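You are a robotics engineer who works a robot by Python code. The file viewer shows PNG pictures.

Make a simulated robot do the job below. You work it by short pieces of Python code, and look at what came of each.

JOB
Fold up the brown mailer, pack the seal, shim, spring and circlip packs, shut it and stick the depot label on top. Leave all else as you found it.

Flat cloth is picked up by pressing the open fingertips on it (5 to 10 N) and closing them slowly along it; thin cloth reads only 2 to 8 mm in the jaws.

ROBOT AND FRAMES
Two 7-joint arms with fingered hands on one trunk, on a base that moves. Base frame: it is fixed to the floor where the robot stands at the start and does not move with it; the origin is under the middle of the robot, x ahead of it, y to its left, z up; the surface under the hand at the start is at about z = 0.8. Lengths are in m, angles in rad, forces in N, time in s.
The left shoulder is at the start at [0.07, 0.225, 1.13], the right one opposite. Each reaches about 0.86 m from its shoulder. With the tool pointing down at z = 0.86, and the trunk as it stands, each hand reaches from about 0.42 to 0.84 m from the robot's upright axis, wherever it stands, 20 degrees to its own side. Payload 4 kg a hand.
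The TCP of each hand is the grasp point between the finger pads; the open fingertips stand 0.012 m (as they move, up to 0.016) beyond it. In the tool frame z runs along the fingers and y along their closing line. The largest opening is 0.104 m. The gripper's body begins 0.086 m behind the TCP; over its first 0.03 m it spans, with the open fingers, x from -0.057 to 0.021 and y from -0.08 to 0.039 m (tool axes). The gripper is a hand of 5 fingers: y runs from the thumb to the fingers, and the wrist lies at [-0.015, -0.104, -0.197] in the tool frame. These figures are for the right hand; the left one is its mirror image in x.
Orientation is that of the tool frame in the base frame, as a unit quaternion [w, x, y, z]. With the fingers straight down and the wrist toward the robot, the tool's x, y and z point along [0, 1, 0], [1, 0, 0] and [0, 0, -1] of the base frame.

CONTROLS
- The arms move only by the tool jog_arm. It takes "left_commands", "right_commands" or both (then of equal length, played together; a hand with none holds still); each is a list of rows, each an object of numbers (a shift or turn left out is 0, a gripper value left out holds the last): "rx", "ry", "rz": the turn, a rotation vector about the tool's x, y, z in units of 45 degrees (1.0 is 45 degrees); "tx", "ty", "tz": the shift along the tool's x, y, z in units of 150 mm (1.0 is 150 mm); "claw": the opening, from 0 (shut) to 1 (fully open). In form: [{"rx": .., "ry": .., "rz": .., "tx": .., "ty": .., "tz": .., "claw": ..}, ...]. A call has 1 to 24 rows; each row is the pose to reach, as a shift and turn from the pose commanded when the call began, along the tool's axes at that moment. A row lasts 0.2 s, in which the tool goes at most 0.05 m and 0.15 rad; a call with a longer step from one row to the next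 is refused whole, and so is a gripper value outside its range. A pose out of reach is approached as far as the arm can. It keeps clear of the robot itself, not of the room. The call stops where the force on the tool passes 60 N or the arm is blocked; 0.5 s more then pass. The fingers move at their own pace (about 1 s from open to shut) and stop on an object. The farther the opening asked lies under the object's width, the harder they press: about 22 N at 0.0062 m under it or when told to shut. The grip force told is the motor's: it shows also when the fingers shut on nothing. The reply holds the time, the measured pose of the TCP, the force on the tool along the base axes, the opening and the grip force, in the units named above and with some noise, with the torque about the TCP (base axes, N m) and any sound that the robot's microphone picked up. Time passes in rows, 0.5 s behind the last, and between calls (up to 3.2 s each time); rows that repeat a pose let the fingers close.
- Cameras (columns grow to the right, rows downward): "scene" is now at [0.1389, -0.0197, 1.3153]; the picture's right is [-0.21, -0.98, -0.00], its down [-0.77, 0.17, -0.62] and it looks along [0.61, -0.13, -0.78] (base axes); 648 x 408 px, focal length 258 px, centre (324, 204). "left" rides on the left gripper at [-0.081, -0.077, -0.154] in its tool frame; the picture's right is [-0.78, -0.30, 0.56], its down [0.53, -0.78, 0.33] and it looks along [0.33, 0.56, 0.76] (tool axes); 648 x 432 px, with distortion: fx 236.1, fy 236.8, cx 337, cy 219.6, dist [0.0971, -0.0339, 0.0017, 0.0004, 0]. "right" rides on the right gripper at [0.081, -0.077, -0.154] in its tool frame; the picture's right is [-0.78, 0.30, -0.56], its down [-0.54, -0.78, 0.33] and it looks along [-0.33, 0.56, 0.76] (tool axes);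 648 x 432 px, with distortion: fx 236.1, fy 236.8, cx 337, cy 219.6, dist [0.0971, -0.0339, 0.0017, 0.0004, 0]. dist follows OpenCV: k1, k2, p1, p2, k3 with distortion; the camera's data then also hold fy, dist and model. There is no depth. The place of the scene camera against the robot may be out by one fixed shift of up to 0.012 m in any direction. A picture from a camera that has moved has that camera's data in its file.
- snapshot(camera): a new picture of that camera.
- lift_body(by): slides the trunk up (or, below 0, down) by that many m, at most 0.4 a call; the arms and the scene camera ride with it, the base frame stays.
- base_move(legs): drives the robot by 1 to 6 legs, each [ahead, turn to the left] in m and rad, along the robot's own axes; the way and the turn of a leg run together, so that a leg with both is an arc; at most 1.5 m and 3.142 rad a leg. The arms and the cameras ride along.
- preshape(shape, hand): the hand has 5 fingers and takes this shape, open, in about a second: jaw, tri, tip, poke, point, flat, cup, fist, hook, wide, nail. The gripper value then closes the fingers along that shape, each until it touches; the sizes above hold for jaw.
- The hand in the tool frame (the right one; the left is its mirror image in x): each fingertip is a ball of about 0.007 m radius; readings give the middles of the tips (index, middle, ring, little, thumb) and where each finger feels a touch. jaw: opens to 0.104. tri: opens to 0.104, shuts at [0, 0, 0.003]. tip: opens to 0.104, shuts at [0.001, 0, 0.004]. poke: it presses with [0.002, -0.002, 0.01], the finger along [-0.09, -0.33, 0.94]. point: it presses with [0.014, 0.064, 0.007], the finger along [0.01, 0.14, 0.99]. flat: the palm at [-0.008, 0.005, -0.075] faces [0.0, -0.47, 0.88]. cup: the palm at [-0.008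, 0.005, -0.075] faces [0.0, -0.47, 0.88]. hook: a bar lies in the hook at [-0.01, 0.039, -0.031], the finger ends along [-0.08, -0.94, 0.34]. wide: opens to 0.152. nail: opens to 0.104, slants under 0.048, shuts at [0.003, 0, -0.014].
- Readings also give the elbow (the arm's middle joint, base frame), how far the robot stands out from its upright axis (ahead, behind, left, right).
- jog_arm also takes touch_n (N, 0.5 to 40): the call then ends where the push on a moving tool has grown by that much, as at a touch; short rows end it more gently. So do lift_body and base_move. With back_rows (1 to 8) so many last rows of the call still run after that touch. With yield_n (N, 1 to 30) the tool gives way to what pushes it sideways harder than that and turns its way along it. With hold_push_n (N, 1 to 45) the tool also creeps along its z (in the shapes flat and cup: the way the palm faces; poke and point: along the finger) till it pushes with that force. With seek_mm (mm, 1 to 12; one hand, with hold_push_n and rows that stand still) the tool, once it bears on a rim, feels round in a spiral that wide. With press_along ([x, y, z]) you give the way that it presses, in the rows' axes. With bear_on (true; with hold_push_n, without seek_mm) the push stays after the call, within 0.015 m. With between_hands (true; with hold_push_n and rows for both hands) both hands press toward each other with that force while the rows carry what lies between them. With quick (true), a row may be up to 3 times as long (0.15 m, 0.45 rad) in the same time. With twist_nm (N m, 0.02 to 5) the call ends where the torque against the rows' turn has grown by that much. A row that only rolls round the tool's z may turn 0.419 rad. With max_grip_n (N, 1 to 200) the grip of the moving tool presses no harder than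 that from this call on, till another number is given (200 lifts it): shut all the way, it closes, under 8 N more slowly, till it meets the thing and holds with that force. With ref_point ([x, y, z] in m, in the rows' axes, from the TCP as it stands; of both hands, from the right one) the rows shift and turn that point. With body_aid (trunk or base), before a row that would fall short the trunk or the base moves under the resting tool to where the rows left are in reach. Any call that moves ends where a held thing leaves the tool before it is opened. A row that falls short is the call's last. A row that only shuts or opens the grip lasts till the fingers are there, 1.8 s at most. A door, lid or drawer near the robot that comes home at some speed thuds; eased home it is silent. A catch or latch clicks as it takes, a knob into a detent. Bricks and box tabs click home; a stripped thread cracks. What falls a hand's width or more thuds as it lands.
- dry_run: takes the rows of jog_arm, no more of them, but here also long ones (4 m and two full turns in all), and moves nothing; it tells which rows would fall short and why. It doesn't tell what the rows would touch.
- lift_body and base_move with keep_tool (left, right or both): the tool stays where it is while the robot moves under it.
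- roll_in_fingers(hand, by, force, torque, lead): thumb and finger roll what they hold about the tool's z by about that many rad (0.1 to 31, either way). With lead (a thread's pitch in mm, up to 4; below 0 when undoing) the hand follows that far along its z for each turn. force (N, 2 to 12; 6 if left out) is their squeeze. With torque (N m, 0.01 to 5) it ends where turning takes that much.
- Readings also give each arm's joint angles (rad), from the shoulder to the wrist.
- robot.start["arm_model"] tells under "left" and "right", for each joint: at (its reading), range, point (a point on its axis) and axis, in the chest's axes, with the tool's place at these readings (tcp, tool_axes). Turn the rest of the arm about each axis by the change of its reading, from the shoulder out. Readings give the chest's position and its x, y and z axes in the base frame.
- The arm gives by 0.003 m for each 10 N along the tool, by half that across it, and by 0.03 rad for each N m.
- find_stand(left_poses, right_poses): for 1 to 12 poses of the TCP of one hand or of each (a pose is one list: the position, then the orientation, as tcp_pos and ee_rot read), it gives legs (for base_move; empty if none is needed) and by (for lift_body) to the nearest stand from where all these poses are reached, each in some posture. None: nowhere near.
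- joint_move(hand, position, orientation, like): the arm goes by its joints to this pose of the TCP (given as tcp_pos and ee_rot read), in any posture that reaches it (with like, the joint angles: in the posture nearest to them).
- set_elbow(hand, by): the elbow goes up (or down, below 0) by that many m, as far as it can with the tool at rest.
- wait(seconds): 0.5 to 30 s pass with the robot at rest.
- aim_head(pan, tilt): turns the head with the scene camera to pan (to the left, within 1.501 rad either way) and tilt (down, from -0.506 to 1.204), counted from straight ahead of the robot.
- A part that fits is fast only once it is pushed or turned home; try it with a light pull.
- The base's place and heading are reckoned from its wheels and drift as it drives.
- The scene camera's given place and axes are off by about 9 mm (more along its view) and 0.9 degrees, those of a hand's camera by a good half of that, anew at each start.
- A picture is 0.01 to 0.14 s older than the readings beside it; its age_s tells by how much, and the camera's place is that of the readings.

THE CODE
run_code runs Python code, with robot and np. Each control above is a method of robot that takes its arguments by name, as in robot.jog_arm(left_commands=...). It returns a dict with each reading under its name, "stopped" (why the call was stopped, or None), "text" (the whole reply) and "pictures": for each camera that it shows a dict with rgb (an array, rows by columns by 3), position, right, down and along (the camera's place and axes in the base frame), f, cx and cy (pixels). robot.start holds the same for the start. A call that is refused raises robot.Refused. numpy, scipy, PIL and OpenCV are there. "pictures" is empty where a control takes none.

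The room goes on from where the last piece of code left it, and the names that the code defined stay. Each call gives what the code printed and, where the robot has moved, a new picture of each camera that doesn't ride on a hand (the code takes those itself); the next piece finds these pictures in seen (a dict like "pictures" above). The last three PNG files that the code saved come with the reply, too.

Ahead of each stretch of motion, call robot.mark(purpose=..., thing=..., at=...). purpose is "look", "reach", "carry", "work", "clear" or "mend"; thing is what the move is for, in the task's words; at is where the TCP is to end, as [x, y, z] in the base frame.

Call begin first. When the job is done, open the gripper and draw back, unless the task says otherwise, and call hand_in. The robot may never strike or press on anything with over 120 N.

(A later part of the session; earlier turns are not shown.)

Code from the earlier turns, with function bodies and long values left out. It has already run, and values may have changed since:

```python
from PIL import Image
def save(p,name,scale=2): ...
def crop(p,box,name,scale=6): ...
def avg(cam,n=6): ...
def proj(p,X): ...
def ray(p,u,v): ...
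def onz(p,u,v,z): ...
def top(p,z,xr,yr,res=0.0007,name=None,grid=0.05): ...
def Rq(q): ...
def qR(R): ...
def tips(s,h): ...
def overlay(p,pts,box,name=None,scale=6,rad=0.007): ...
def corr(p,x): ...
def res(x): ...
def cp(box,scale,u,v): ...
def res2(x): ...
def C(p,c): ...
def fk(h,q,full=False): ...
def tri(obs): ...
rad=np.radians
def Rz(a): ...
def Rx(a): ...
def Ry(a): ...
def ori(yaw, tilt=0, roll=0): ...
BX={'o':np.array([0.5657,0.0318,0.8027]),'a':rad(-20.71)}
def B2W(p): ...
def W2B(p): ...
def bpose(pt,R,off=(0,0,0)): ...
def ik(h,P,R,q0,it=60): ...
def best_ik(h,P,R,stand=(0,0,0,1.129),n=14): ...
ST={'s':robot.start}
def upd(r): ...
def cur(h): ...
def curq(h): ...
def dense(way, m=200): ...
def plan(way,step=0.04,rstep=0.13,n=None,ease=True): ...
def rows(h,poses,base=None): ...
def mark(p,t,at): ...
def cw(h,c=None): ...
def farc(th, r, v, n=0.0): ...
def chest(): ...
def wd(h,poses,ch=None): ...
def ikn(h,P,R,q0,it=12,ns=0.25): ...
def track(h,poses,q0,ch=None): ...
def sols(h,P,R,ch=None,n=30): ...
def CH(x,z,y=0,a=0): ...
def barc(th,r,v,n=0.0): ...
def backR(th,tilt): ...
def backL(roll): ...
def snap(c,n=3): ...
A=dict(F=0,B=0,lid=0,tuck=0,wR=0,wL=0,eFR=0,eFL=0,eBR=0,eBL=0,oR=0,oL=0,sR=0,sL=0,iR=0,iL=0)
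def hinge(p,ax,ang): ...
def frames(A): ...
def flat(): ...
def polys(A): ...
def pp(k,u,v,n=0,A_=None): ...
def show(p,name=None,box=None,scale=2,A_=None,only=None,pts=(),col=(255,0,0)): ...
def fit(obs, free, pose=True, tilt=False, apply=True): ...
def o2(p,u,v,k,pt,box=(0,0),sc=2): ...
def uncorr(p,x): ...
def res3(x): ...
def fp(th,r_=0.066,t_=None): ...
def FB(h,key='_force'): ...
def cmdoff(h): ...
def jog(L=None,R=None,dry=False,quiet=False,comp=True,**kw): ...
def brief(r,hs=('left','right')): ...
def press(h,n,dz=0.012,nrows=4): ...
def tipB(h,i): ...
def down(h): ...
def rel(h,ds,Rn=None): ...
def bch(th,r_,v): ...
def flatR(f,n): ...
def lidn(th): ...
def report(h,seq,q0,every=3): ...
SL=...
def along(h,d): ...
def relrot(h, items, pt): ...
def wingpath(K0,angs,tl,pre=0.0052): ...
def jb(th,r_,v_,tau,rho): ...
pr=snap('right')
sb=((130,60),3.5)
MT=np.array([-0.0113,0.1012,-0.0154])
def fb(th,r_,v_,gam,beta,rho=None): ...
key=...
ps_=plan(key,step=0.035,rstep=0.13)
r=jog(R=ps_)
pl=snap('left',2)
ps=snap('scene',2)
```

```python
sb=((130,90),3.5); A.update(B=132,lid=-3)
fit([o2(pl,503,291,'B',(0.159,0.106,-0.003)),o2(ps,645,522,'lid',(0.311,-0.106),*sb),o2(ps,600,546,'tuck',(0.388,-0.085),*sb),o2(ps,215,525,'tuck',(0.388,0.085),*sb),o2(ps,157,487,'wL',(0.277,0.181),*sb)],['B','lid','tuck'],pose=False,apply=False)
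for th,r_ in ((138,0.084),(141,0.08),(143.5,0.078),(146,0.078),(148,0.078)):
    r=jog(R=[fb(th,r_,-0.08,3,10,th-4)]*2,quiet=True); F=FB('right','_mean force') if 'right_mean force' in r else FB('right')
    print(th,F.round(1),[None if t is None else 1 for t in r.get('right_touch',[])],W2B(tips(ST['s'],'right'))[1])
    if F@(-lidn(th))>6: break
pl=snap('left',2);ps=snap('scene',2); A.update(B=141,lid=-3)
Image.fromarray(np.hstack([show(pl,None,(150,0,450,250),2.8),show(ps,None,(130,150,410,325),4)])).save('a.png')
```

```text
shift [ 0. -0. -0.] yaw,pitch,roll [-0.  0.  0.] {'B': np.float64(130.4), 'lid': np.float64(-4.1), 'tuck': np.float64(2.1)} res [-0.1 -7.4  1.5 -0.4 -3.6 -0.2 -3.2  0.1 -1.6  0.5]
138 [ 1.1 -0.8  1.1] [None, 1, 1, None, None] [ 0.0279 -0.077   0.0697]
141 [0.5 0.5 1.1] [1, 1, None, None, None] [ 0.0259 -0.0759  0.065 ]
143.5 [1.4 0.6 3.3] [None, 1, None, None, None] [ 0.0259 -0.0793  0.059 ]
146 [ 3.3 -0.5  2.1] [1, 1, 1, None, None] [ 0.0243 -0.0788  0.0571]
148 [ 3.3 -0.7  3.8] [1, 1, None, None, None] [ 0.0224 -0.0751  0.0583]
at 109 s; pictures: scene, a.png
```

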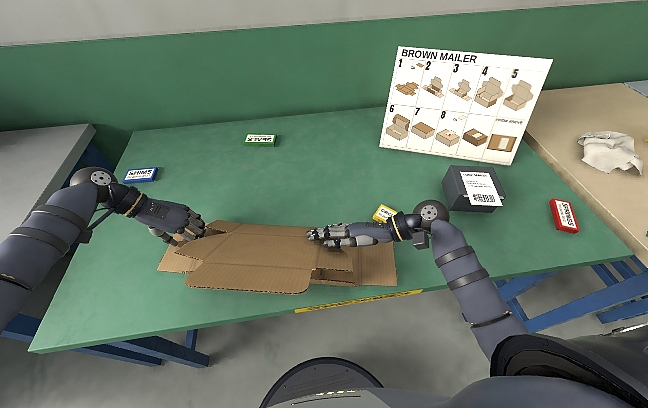

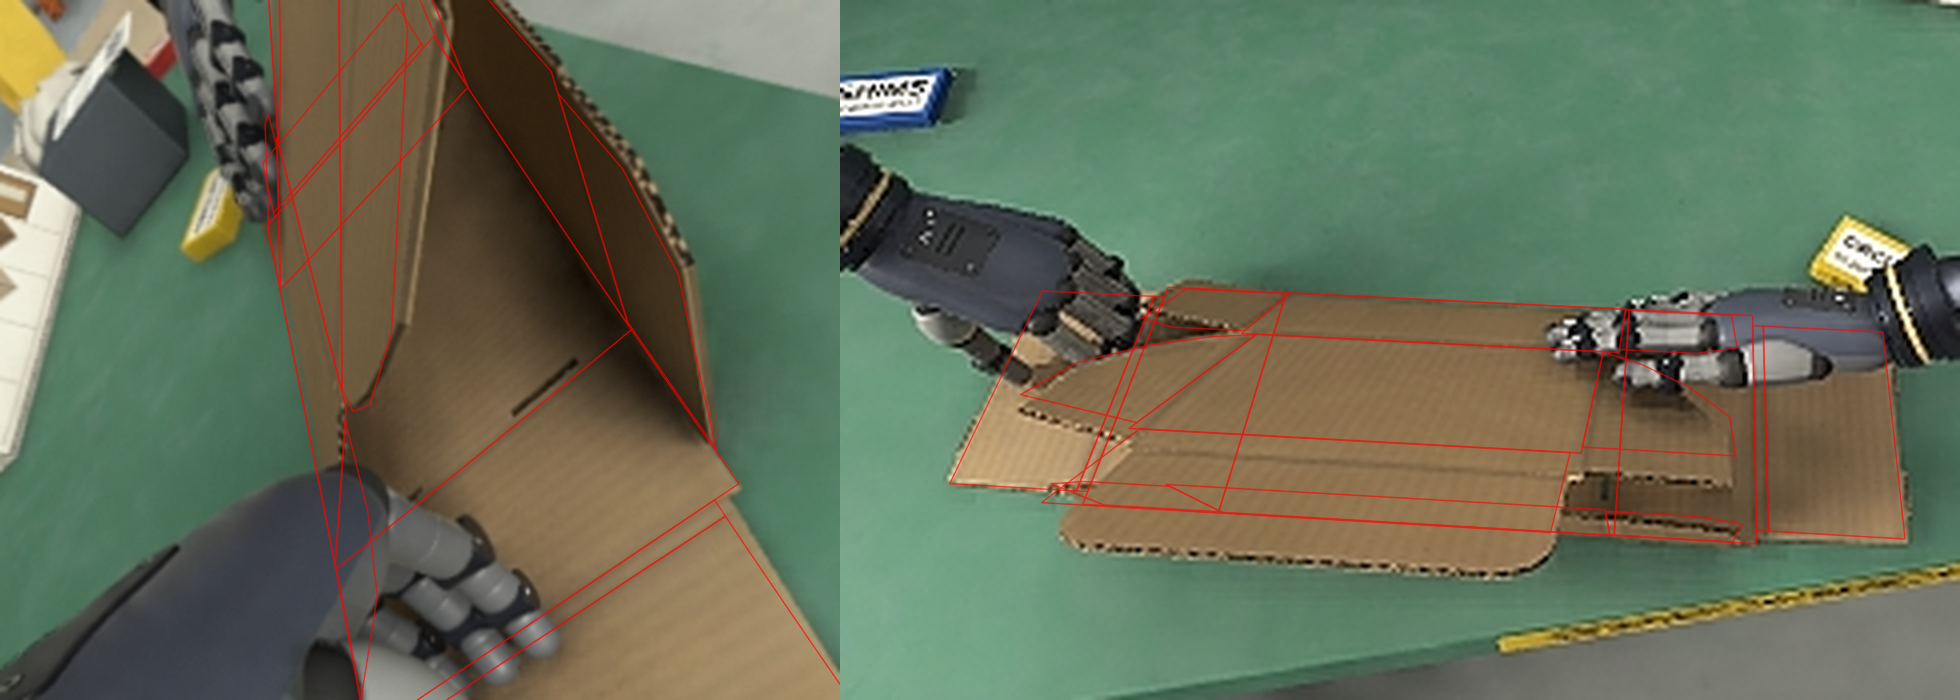

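```python
r=jog(R=[fb(151,0.077,-0.08,3,10,144)]*8,quiet=True); print(FB('right','_mean force').round(1))
key=[cw('right'),fb(134,0.085,-0.08,3,10,132),fb(118,0.09,-0.08,2,10),fb(100,0.095,-0.08,1,10),fb(82,0.10,-0.082,-2,10),fb(68,0.105,-0.088,-6,10,72),fb(58,0.11,-0.10,-10,10,66)]
ps_=plan(key,step=0.025,rstep=0.12)
mark('clear','brown mailer back wall',ps_[-1][0])
r=jog(R=ps_)
A.update(B=72,lid=-8)
pl=snap('left');ps=snap('scene');pr=snap('right')
show(pr,'a.png',scale=2); show(ps,'b.png',(130,60,450,310),3.5);
```

```text
[ 1.6 -0.1  2.8]
t 114.5 stopped: 
  right W [ 0.6087 -0.157   0.9389] B [ 0.0872 -0.1658  0.1356] FB [0.6 0.1 0.2] w 0.096 q [ 0.43  0.33 -0.02  1.12  1.82 -1.73  0.44] elb [ 0.34 -0.33  0.95]
  * left_still pressing with 26
  * left_touch [[-0.01, 0.0293, 0.0114], [0.009, 0.0263, 0.0119], None, None, [-0.0023, -0.0322, 0.0126]]
at 114 s; pictures: scene, a.png, b.png
```

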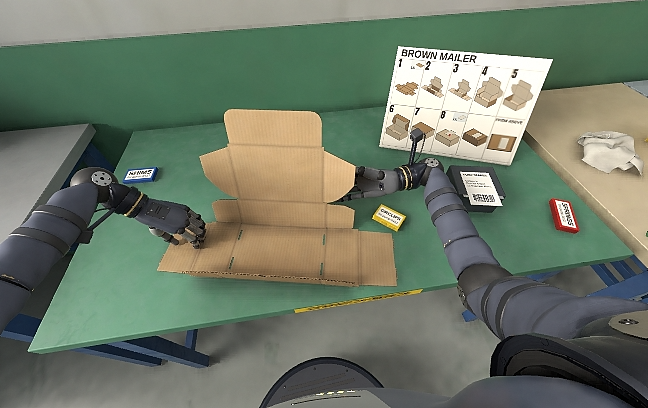

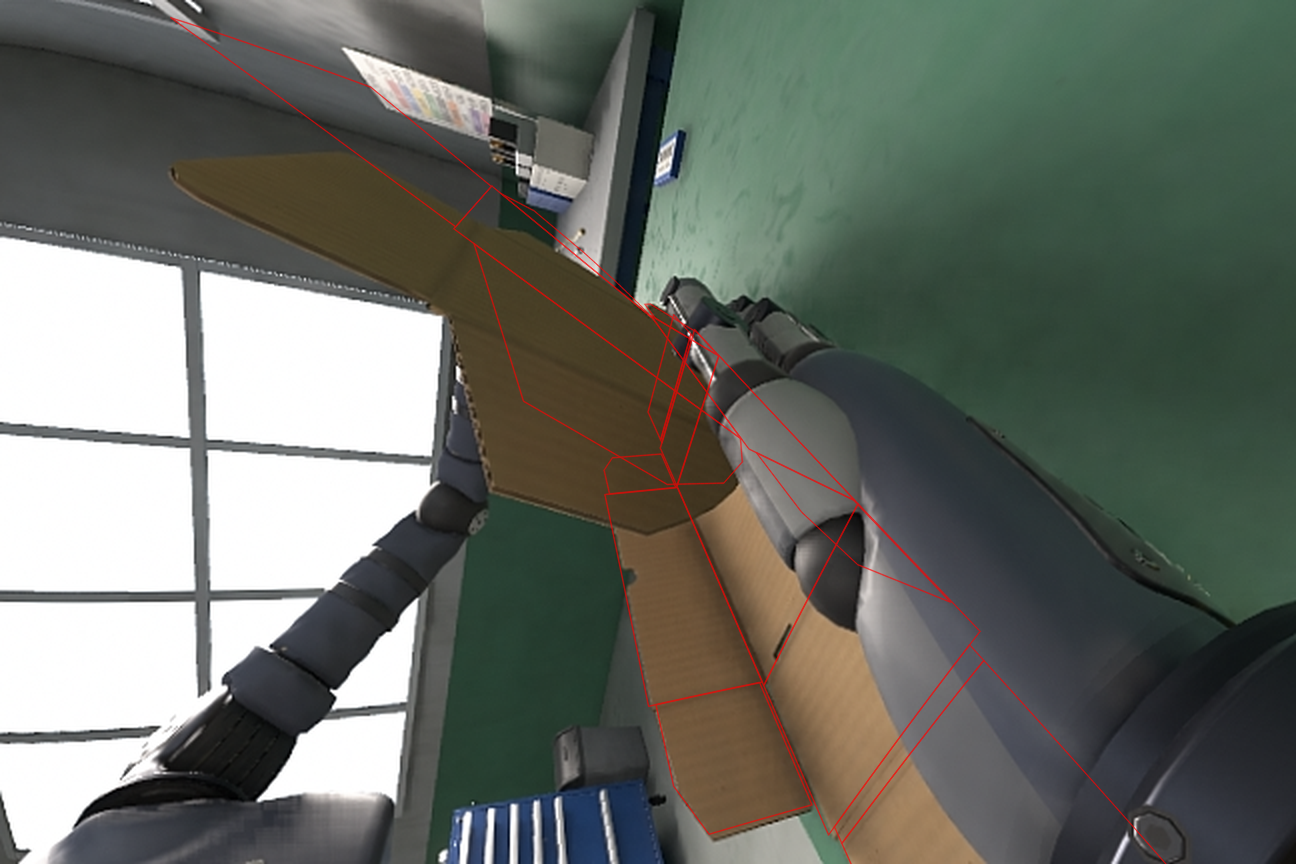

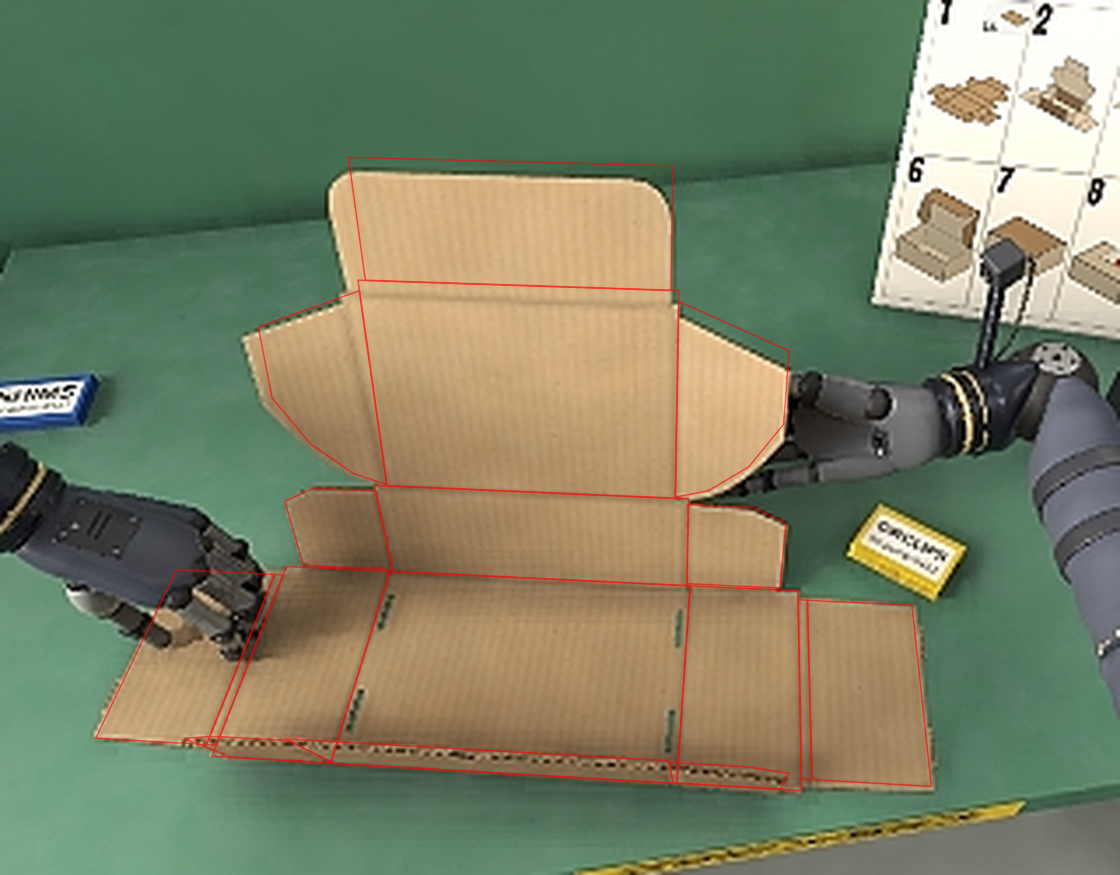

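```python
sb=((130,60),3.5); A.update(B=73,lid=0)
fit([o2(pr,428,305,'lid',(0.311,-0.106,-0.003)),o2(pr,490,487,'wR',(0.277,-0.181,-0.002)),o2(pr,650,533,'wR',(0.224,-0.181,-0.002)),o2(ps,678,498,'B',(0.159,-0.106),*sb),o2(ps,386,487,'B',(0.159,0.106),*sb),o2(ps,676,304,'lid',(0.311,-0.106),*sb),o2(ps,347,296,'tuck',(0.311,0.101),*sb),o2(ps,287,502,'eBL',(0.141,0.187),*sb),o2(pr,653,706,'F',(-0.159,-0.1155)),o2(pr,710,836,'eFR',(-0.141,-0.187)),o2(ps,484,755,'F',(-0.159,0,-0.0015),*sb)],['B','lid','wR','F'],pose=False)
def earpt(k,phi,h_=0.037,lev=0.056,wall=None,n=-0.0115):
    A2=dict(A); A2[k]=phi
    if wall is not None: A2[k[1]]=wall
    return pp(k,(0.078+h_)*(1 if k[1]=='B' else -1),(0.1155+lev)*(1 if k[2]=='L' else -1),n,A2)
def ef(pt,pitch=22,yaw=0): return bpose(pt,flatR((np.sin(rad(yaw)),np.cos(rad(yaw)),-np.tan(rad(pitch))),(-1,0,0)),MT)
keyB=[cw('right'),ef((0.128,-0.15,0.062),22),ef(earpt('eBR',-8,0.046),26),ef(earpt('eBR',20,0.044,wall=84),26),ef(earpt('eBR',50,0.040,wall=84),24),ef(earpt('eBR',80,0.034,wall=80),22),ef(earpt('eBR',110,0.028,wall=74),22,3),ef(earpt('eBR',126,0.026),22,6),ef(earpt('eBR',141,0.026),22,8)]
for k_ in keyB[1:]: print(W2B(k_[0]+k_[1]@MT))
psB=plan(keyB,step=0.022,rstep=0.12); T=report('right',psB,curq('right'),4); jog(R=psB,dry=True);
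```

```text
shift [-0. -0. -0.] yaw,pitch,roll [-0.  0.  0.] {'B': np.float64(68.7), 'lid': np.float64(9.9), 'wR': np.float64(13.7), 'F': np.float64(77.7)} res [-8.1 -0.5 -4.7  0.3 -0.1 -4.3 -0.8 -1.   0.7 -1.4 -0.3  0.8 -0.5 -0.1 -0.1 -1.1 -2.5  0.5 -0.8 -0.7 -3.  -0.3]
[ 0.128 -0.15   0.062]
[ 0.1126 -0.1694  0.0359]
[ 0.0743 -0.1721  0.0446]
[ 0.0469 -0.1603  0.0435]
[ 0.0316 -0.1365  0.0427]
[ 0.0314 -0.1072  0.0425]
[ 0.039  -0.0919  0.0432]
[ 0.0463 -0.0792  0.0403]
0 [ 0.45  0.39 -0.11  1.11  1.88 -1.71  0.39] err 0.000 m 0.30 [ 0.34 -0.35  0.95] 0.56
4 [ 0.49  0.66 -0.42  1.18  1.94 -1.66  0.08] err 0.000 m 0.34 [ 0.33 -0.42  0.99] 0.55
8 [ 0.27  0.83 -0.48  1.52  2.07 -1.45  0.1 ] err 0.000 m 0.56 [ 0.27 -0.46  1.  ] 0.49
12 [ 0.25  0.76 -0.56  1.65  1.98 -1.19  0.19] err 0.000 m 0.82 [ 0.27 -0.44  0.98] 0.46
13 [ 0.26  0.74 -0.57  1.65  1.96 -1.15  0.2 ] err 0.000 m 0.85 [ 0.27 -0.44  0.98] 0.46
14 rows: every row is in reach
at 114 s; pictures: scene
```

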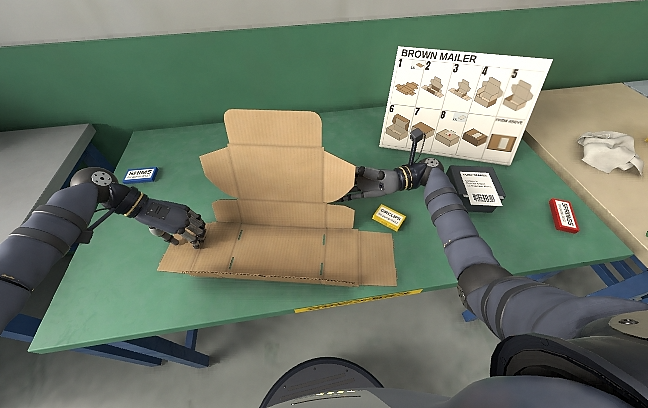

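```python
A.update(B=70.5,lid=6)
keyB=[cw('right'),ef((0.137,-0.162,0.058),22),ef(earpt('eBR',-9,0.047),26),ef(earpt('eBR',20,0.044,wall=84),26),ef(earpt('eBR',50,0.040,wall=84),24),ef(earpt('eBR',80,0.034,wall=80),22),ef(earpt('eBR',110,0.028,wall=74),22,3),ef(earpt('eBR',126,0.026),22,6),ef(earpt('eBR',141,0.026),22,8)]
psB=plan(keyB,step=0.022,rstep=0.12)
mark('work','brown mailer right back ear',psB[-1][0])
r=jog(R=psB); A['eBR']=132
pl=snap('left');ps=snap('scene')
Image.fromarray(np.hstack([show(pl,None,(150,0,400,200),3.5),show(ps,None,(260,150,420,290),5)])).save('a.png')
```

```text
t 117.7 stopped: 
  right W [ 0.5057 -0.1022  0.8813] B [-0.0269 -0.1414  0.078 ] FB [ 0.3 -0.4 -0.2] w 0.096 q [ 0.12  0.47 -0.2   1.66  1.66 -1.45  0.28] elb [ 0.24 -0.37  0.93]
  * left_still pressing with 26
  * left_touch [[-0.0107, 0.0285, 0.0121], [0.0095, 0.0277, 0.0115], None, None, [-0.0037, -0.033, 0.0119]]
  * right_touch [None, [-0.0149, 0.1133, -0.0176], None, None, None]
at 118 s; pictures: scene, a.png
```

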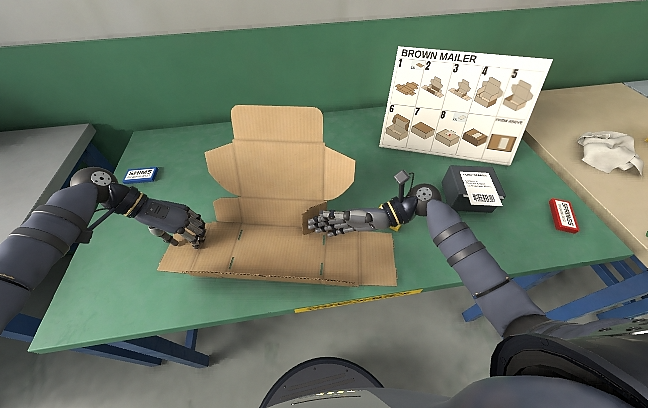

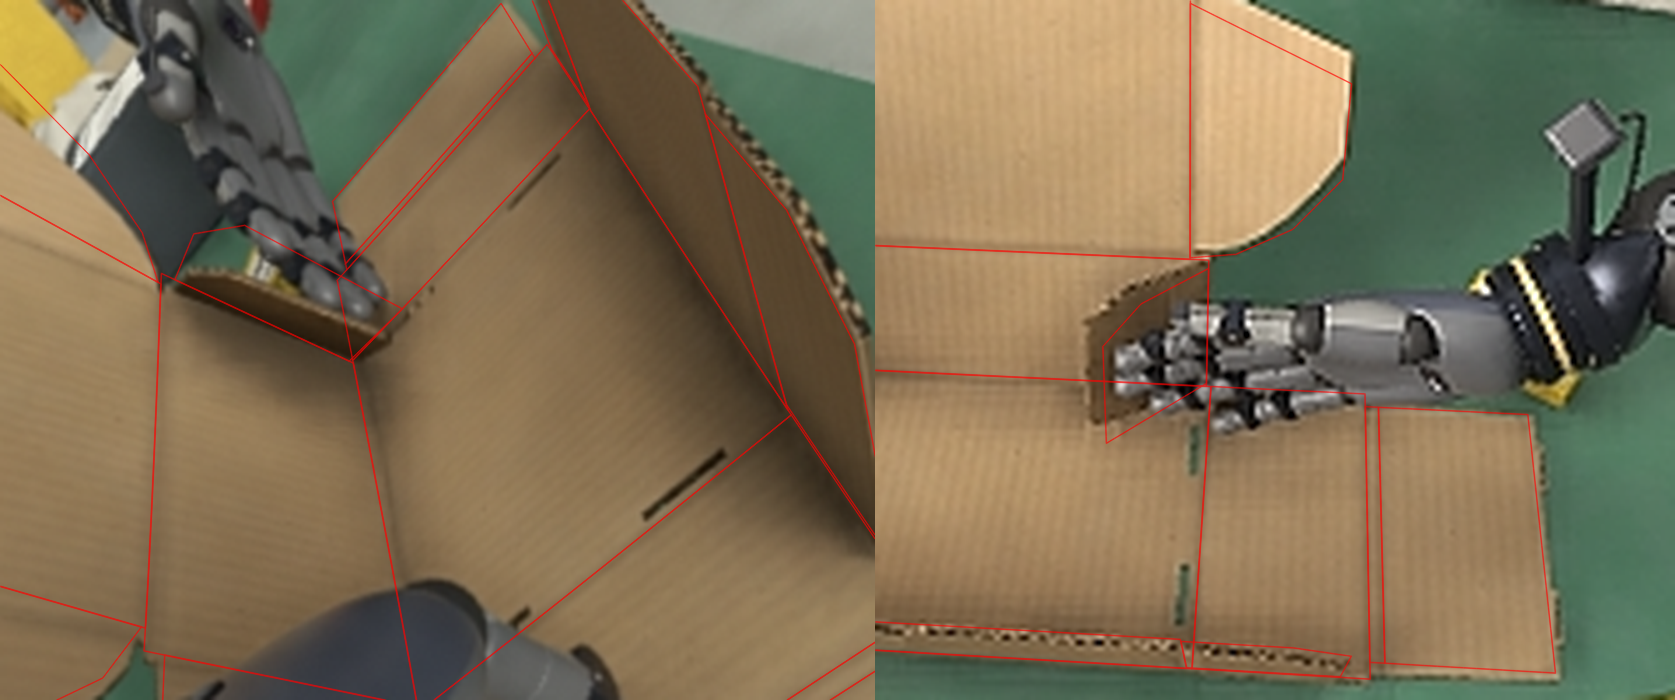

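```python
r=jog(R=[ef(earpt('eBR',146,0.026),22,11),ef(earpt('eBR',151,0.026),22,14),ef(earpt('eBR',151,0.026),22,14),ef(earpt('eBR',151,0.026),22,14)])
A['eBR']=80
key=[cw('right'),ef(earpt('eBR',125,0.028),22,8),ef(earpt('eBR',95,0.030),22,4),ef(earpt('eBR',65,0.034),22,2),ef((0.0,-0.185,0.047),22),ef((-0.06,-0.207,0.045),23),ef((-0.098,-0.203,0.042),24,2),ef(earpt('eFR',-10,0.04),24,4)]
ps_=plan(key,step=0.028,rstep=0.12)
mark('reach','brown mailer right front ear',ps_[-1][0])
T=report('right',ps_,curq('right'),30)
r=jog(R=ps_)
pl=snap('left');ps=snap('scene')
Image.fromarray(np.hstack([show(pl,None,(150,0,400,200),3.5),show(ps,None,(260,170,420,310),5)])).save('a.png')
```

```text
t 119.0 stopped: 
  right W [ 0.509  -0.0928  0.8762] B [-0.0263 -0.1314  0.0729] FB [-0.6  0.   0.4] w 0.096 q [ 0.07  0.45 -0.19  1.71  1.6  -1.36  0.31] elb [ 0.23 -0.36  0.92]
  * left_mean force [-0.62, 0.12, 25.64]
  * left_still pressing with 26
  * left_touch [[-0.0094, 0.029, 0.0117], [0.0088, 0.0268, 0.0121], None, None, [-0.0041, -0.0326, 0.0114]]
  * right_mean force [-0.53, -0.22, 0.58]
  * right_touch [None, [-0.0147, 0.1136, -0.0193], None, None, None]
0 [ 0.08  0.51 -0.21  1.71  1.68 -1.38  0.29] err 0.000 m 0.63 [ 0.23 -0.38  0.93] 0.45
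11 [-0.39  0.97 -0.23  2.04  2.   -1.11  0.06] err 0.000 m 0.48 [ 0.13 -0.5   1.04] 0.37
t 122.1 stopped: 
  right W [ 0.3399 -0.1517  0.8812] B [-0.1727 -0.2345  0.0779] FB [-0.6  1.2 -0.4] w 0.096 q [-0.44  0.61  0.05  2.04  1.75 -1.47  0.19] elb [ 0.1  -0.42  0.97]
  * left_still pressing with 26
  * left_touch [[-0.0091, 0.0279, 0.0107], [0.0093, 0.0237, 0.0115], None, None, [-0.0003, -0.0363, 0.0119]]
at 122 s; pictures: scene, a.png
```

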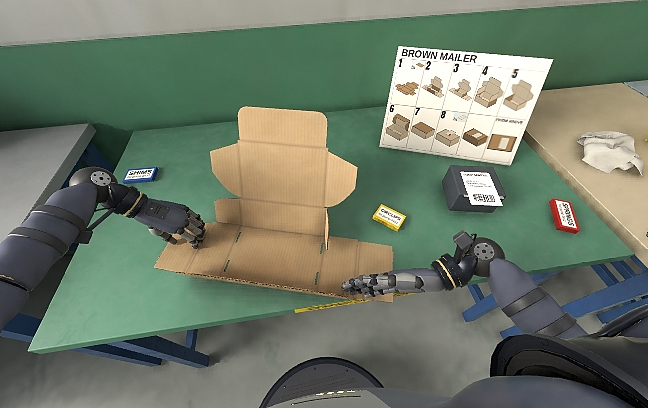

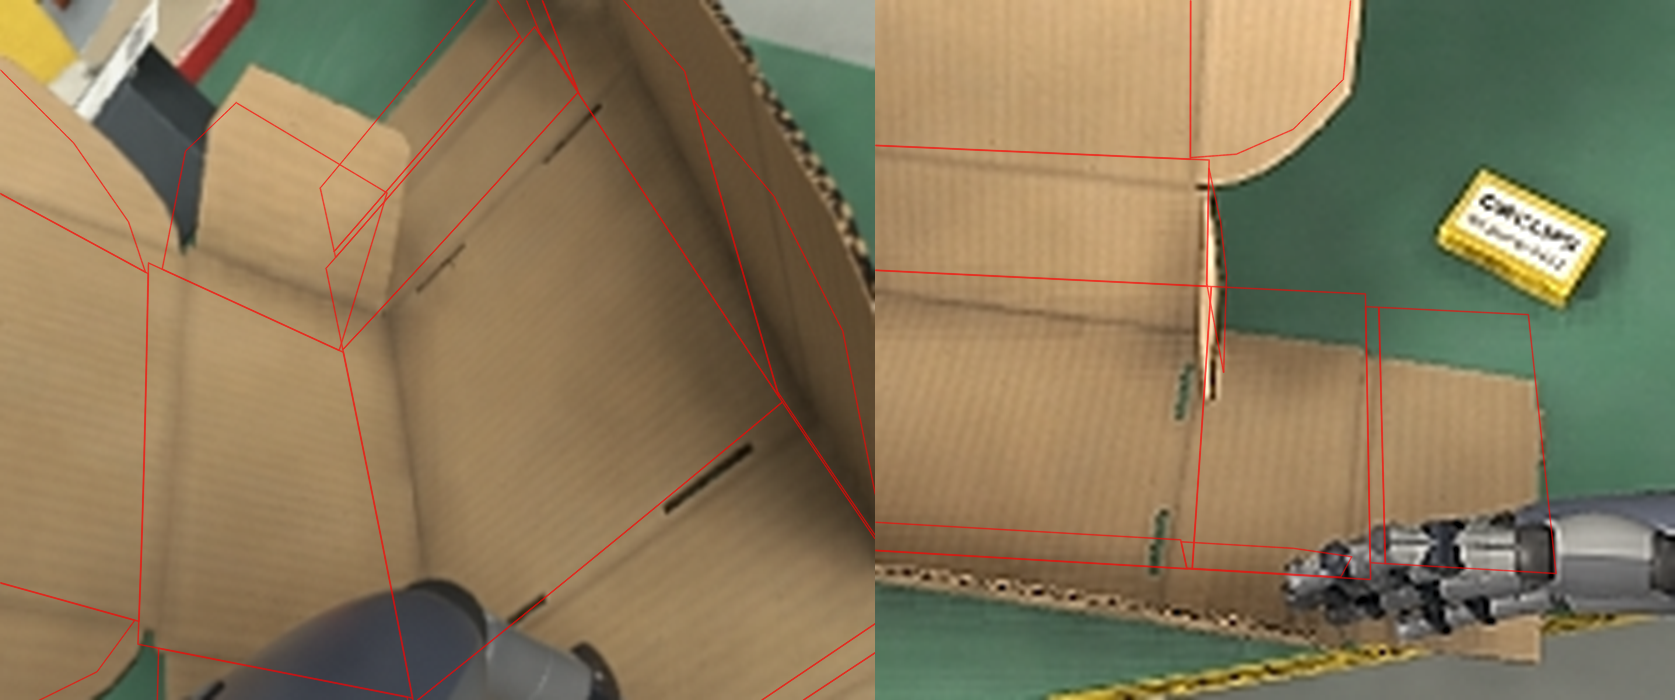

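```python
pr=snap('right'); save(pr,'a.png',2); crop(ps,(130,90,450,340),'b.png',3.5); save(pl,'c.png',2); print(W2B(tips(ST['s'],'right')),FB('left'))
```

```text
[[-0.1019 -0.1672  0.0601]
 [-0.0995 -0.166   0.0365]
 [-0.1004 -0.1834  0.0197]
 [-0.1018 -0.2156  0.0094]
 [-0.1022 -0.197   0.1052]] [ 0.3866  3.7497 25.    ]
at 122 s; pictures: a.png, b.png, c.png
```

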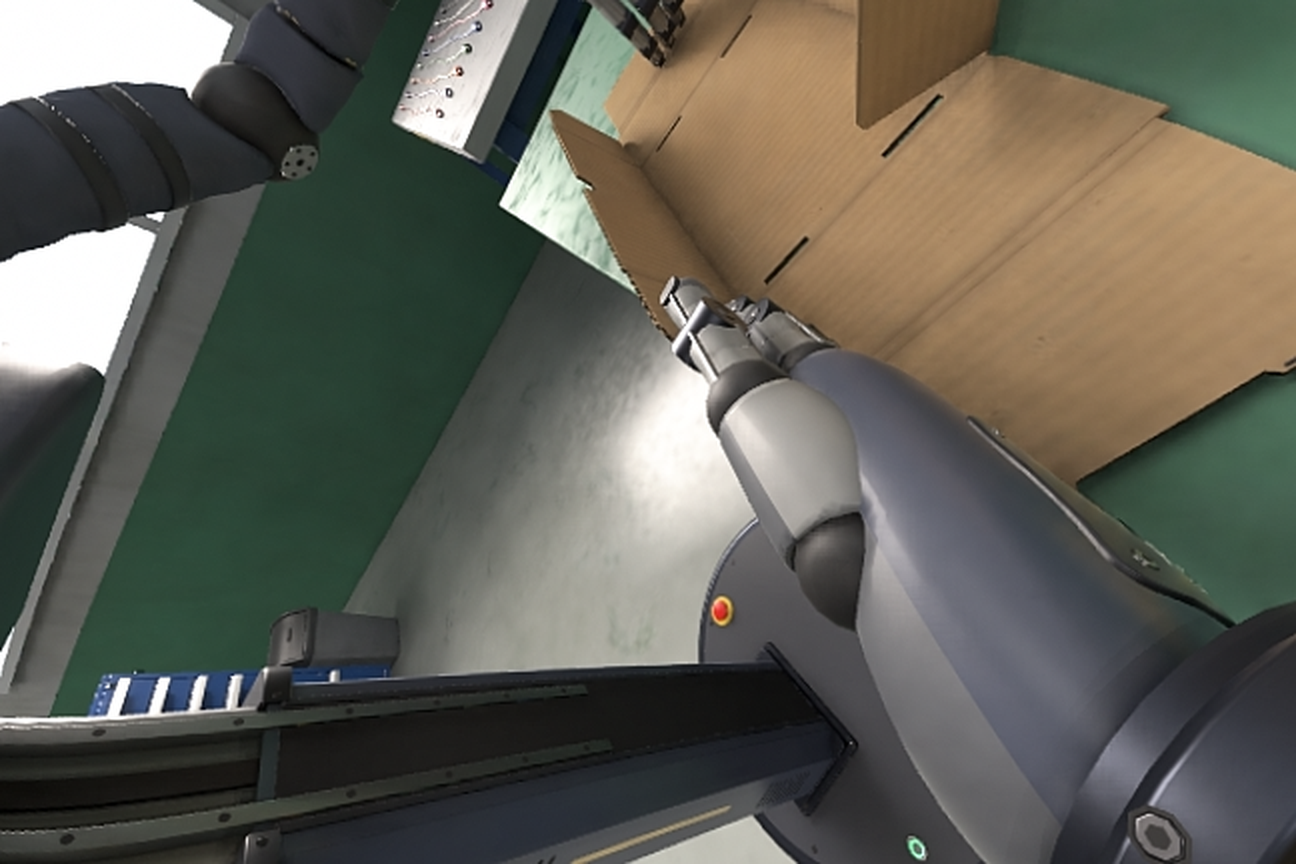

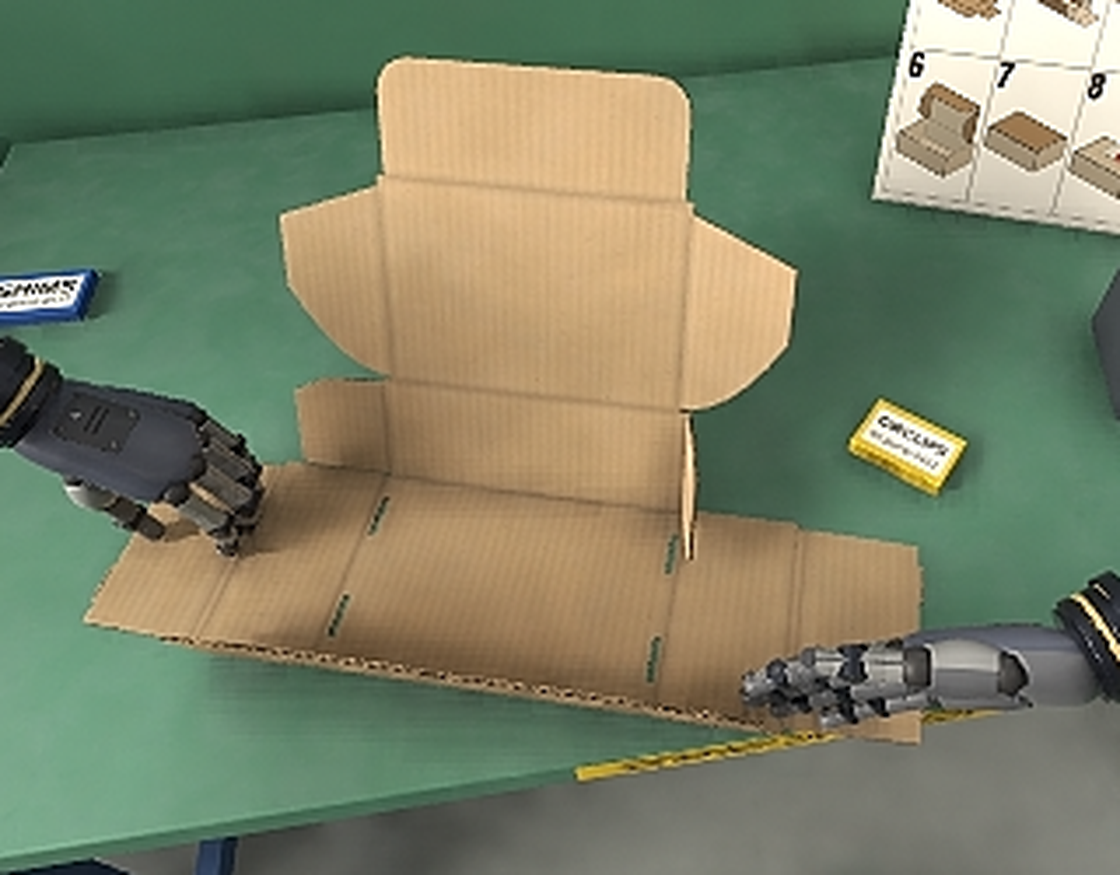

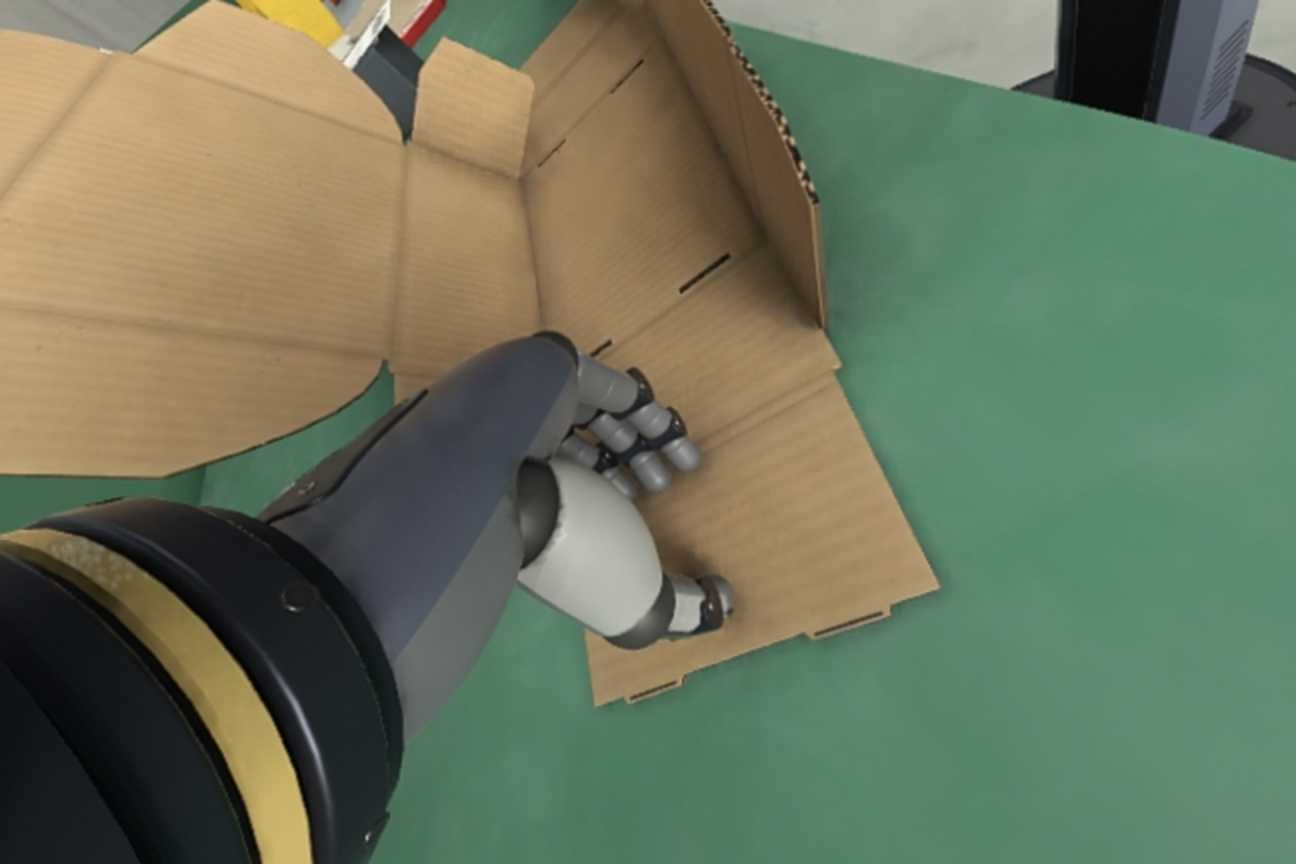

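```python
sb=((130,90),3.5)
ob=[o2(ps,*uv,'base',SL[k],*sb) for k,uv in dict(LB1=(387,497),LB2=(371,533),LF1=(346,595),LF2=(331,637),RB1=(674,535),RB2=(669,572),RF1=(657,637),RF2=(651,682)).items()]
ob+=[o2(ps,84,621,'iL',(-0.069,0.289),*sb),o2(ps,918,547,'iR',(0.069,-0.289),*sb),o2(ps,920,742,'iR',(-0.069,-0.289),*sb)]
ob+=[o2(pr,*uv,'base',SL[k]) for k,uv in dict(RB1=(940,96),RB2=(884,156),RF1=(806,238),RF2=(767,282)).items()]+[o2(pr,1168,106,'oR',(0.078,-0.201)),o2(pr,862,128,'eBR',(0.080,-0.187))]
ob+=[o2(pl,681,292,'base',SL['LF1']),o2(pl,728,256,'base',SL['LF2']),o2(pl,939,588,'iL',(-0.069,0.289)),o2(pl,595,706,'iL',(0.069,0.289)),o2(pl,443,38,'eBR',(0.141,-0.187)),o2(pl,533,76,'eBR',(0.080,-0.187)),o2(pl,405,143,'B',(0.159,-0.11)),o2(pl,387,360,'B',(0.159,0.106)),o2(pl,165,476,'wL',(0.224,0.181)),o2(pl,107,54,'lid',(0.311,-0.101))]
ob+=[o2(ps,692,205,'lid',(0.311,-0.106),*sb),o2(ps,380,176,'lid',(0.311,0.106),*sb),o2(ps,797,272,'wR',(0.277,-0.181),*sb),o2(pr,553,112,'eFL',(-0.141,0.187)),o2(pl,817,203,'eFL',(-0.141,0.187,-0.0015))]
fit(ob,['B','lid','eBR','F','wR','wL']); print(BX['o'],np.degrees(BX['a'])); print(W2B(tips(ST['s'],'right')))
e1=onz(ps,*cp(*sb,0,858),0.8);e2=onz(ps,*cp(*sb,1120,680),0.8); print('table edge',e1,e2,W2B(e1),W2B(e2))
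```

```text
shift [-0.0149  0.0105 -0.    ] yaw,pitch,roll [-4.6  0.   0. ] {'B': np.float64(61.0), 'lid': np.float64(0.4), 'eBR': np.float64(75.2), 'F': np.float64(75.4), 'wR': np.float64(17.9), 'wL': np.float64(0.8)} res [-0.3  0.6  0.2  0.5  0.4  0.4 -0.   0.2  0.3 -0.  -0.   0.2  0.2  0.4 -0.2  0.1 -0.4  0.1 -0.   0.5  0.3 -0.5 -3.4 -1.  -3.2 -1.  -2.5 -0.6 -3.3
 -0.6 -4.9 -2.3 -0.4  0.8 -1.8 -1.6 -0.8 -1.7 -3.7 -0.5  0.1 -1.  -2.7 -2.3 -1.9 -0.5 -0.9  0.3 -0.3 -0.9 -2.7  0.6 -2.8 -0.   0.1 -1.6  0.  -1.1
 -0.4 -0.6  1.2 -1.1 -0.1 -1.7]
[0.5554 0.0369 0.8033] -20.544938130575737
[[-0.0705 -0.1794  0.0601]
 [-0.0682 -0.1781  0.0365]
 [-0.0677 -0.1955  0.0197]
 [-0.0665 -0.2277  0.0094]
 [-0.0684 -0.2092  0.1052]]
table edge [0.4445 0.3553 0.8   ] [ 0.3991 -0.3541  0.8   ] [-0.2156  0.2592 -0.0033] [-0.0091 -0.421  -0.0033]
at 122 s; pictures: none, as the robot has not moved
```

```python
key=[cw('right'),ef((-0.066,-0.205,0.046),23),ef((-0.072,-0.228,0.05),23),ef((-0.10,-0.232,0.05),23),ef((-0.128,-0.222,0.048),23,2),ef((-0.130,-0.195,0.044),23,4),ef((-0.122,-0.172,0.042),23,6)]
p1_=plan(key,step=0.018,ease=False)
mark('mend','brown mailer right front ear',p1_[-1][0])
r=jog(R=p1_); print(W2B(tips(ST['s'],'right')),FB('left'))
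ps=snap('scene');pr=snap('right')
Image.fromarray(np.hstack([show(pr,None,(200,0,500,250),2.8),show(ps,None,(260,200,420,340),5)])).save('a.png')
```

```text
t 124.6 stopped: 
  right W [ 0.295  -0.1167  0.8835] B [-0.19   -0.2352  0.0802] FB [ 0.3 -0.3  0. ] w 0.096 q [-0.67  0.5   0.1   2.21  1.65 -1.35  0.17] elb [ 0.03 -0.38  0.98]
  * left_still pressing with 26
  * left_touch [[-0.0094, 0.0277, 0.0114], [0.0095, 0.0231, 0.0111], None, None, [-0.0065, -0.028, 0.0127]]
[[-0.117  -0.1697  0.0648]
 [-0.1142 -0.1681  0.0413]
 [-0.1154 -0.1851  0.024 ]
 [-0.1176 -0.217   0.013 ]
 [-0.1188 -0.2004  0.1092]] [-1.0058  4.1083 25.8   ]
at 125 s; pictures: scene, a.png
```

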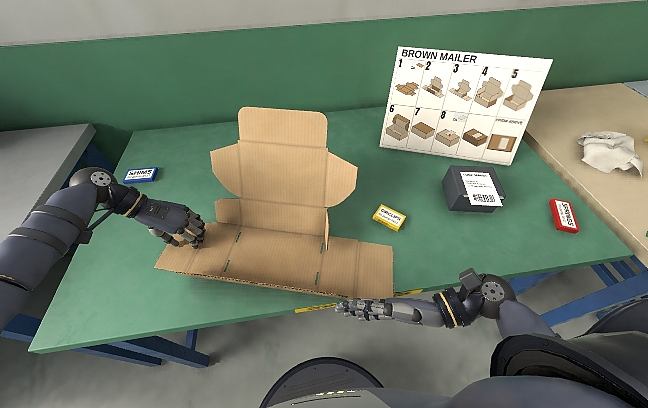

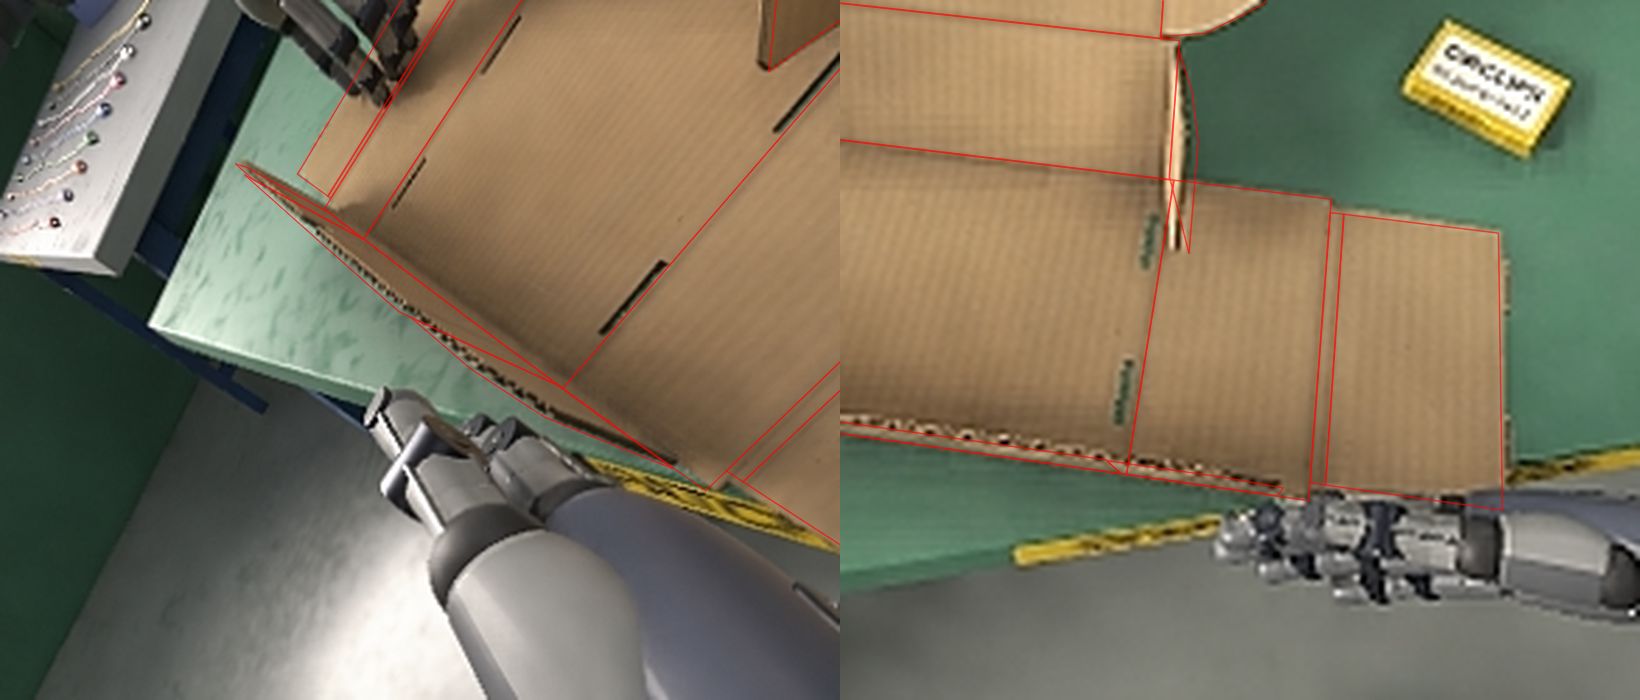

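```python
def earw(k,phi,w_,lev=0.056,wall=None,n=-0.0115):
    p0=earpt(k,phi,0.0,lev,wall,n); p1=earpt(k,phi,0.05,lev,wall,n); return p0+(p1-p0)*(w_-p0[2])/(p1[2]-p0[2])
key=[cw('right')]+[ef(earw('eFR',ph,0.046,wall=wl),27,yw) for ph,wl,yw in ((0,78,8),(25,82,8),(50,82,6),(80,80,3),(110,76,0),(135,74,-3),(156,74,-6))]
ps_=plan(key,step=0.02); ps_+=[ps_[-1]]*2
mark('work','brown mailer right front ear',ps_[-1][0])
r=jog(R=ps_); A['eFR']=155
pr=snap('right',1); a=show(pr,None,(200,0,500,250),2.8)
key=[cw('right')]+[ef(earw('eFR',ph,0.046),27,yw) for ph,yw in ((130,-3),(100,0),(70,2))]+[ef((-0.035,-0.18,0.05),27,2)]
ps_=plan(key,step=0.025); mark('clear','brown mailer right front ear',ps_[-1][0])
r=jog(R=ps_); A['eFR']=80
ps=snap('scene');pr=snap('right');pl=snap('left')
Image.fromarray(np.hstack([a,show(pr,None,(200,0,500,250),2.8)])).save('a.png'); show(ps,'b.png',(130,90,450,340),3.5);
```

```text
t 127.5 stopped: 
  right W [ 0.401  -0.0577  0.8997] B [-0.1114 -0.1428  0.0964] FB [ 1.   0.3 -0.1] w 0.0 q [-0.06  0.47 -0.26  1.98  1.58 -1.48  0.51] elb [ 0.19 -0.37  0.92]
  * left_mean force [0.48, 0.21, 25.59]
  * left_still pressing with 26
  * left_touch [[-0.0101, 0.027, 0.0109], [0.0088, 0.0235, 0.0108], None, None, [-0.0022, -0.0379, 0.0116]]
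  * right_mean force [-0.1, -0.23, 0.27]
  * right_touch [None, [-0.0104, 0.1061, -0.0129], None, None, None]
t 129.3 stopped: 
  right W [ 0.3764 -0.1595  0.8995] B [-0.0987 -0.2467  0.0962] FB [ 0.1  0.  -0.7] w 0.0 q [-0.33  0.63  0.06  2.03  1.75 -1.49  0.33] elb [ 0.13 -0.42  0.96]
  * left_still pressing with 26
  * left_touch [[-0.0098, 0.0272, 0.0106], [0.0091, 0.0223, 0.0106], None, None, [-0.0024, -0.037, 0.0108]]
at 129 s; pictures: scene, a.png, b.png
```

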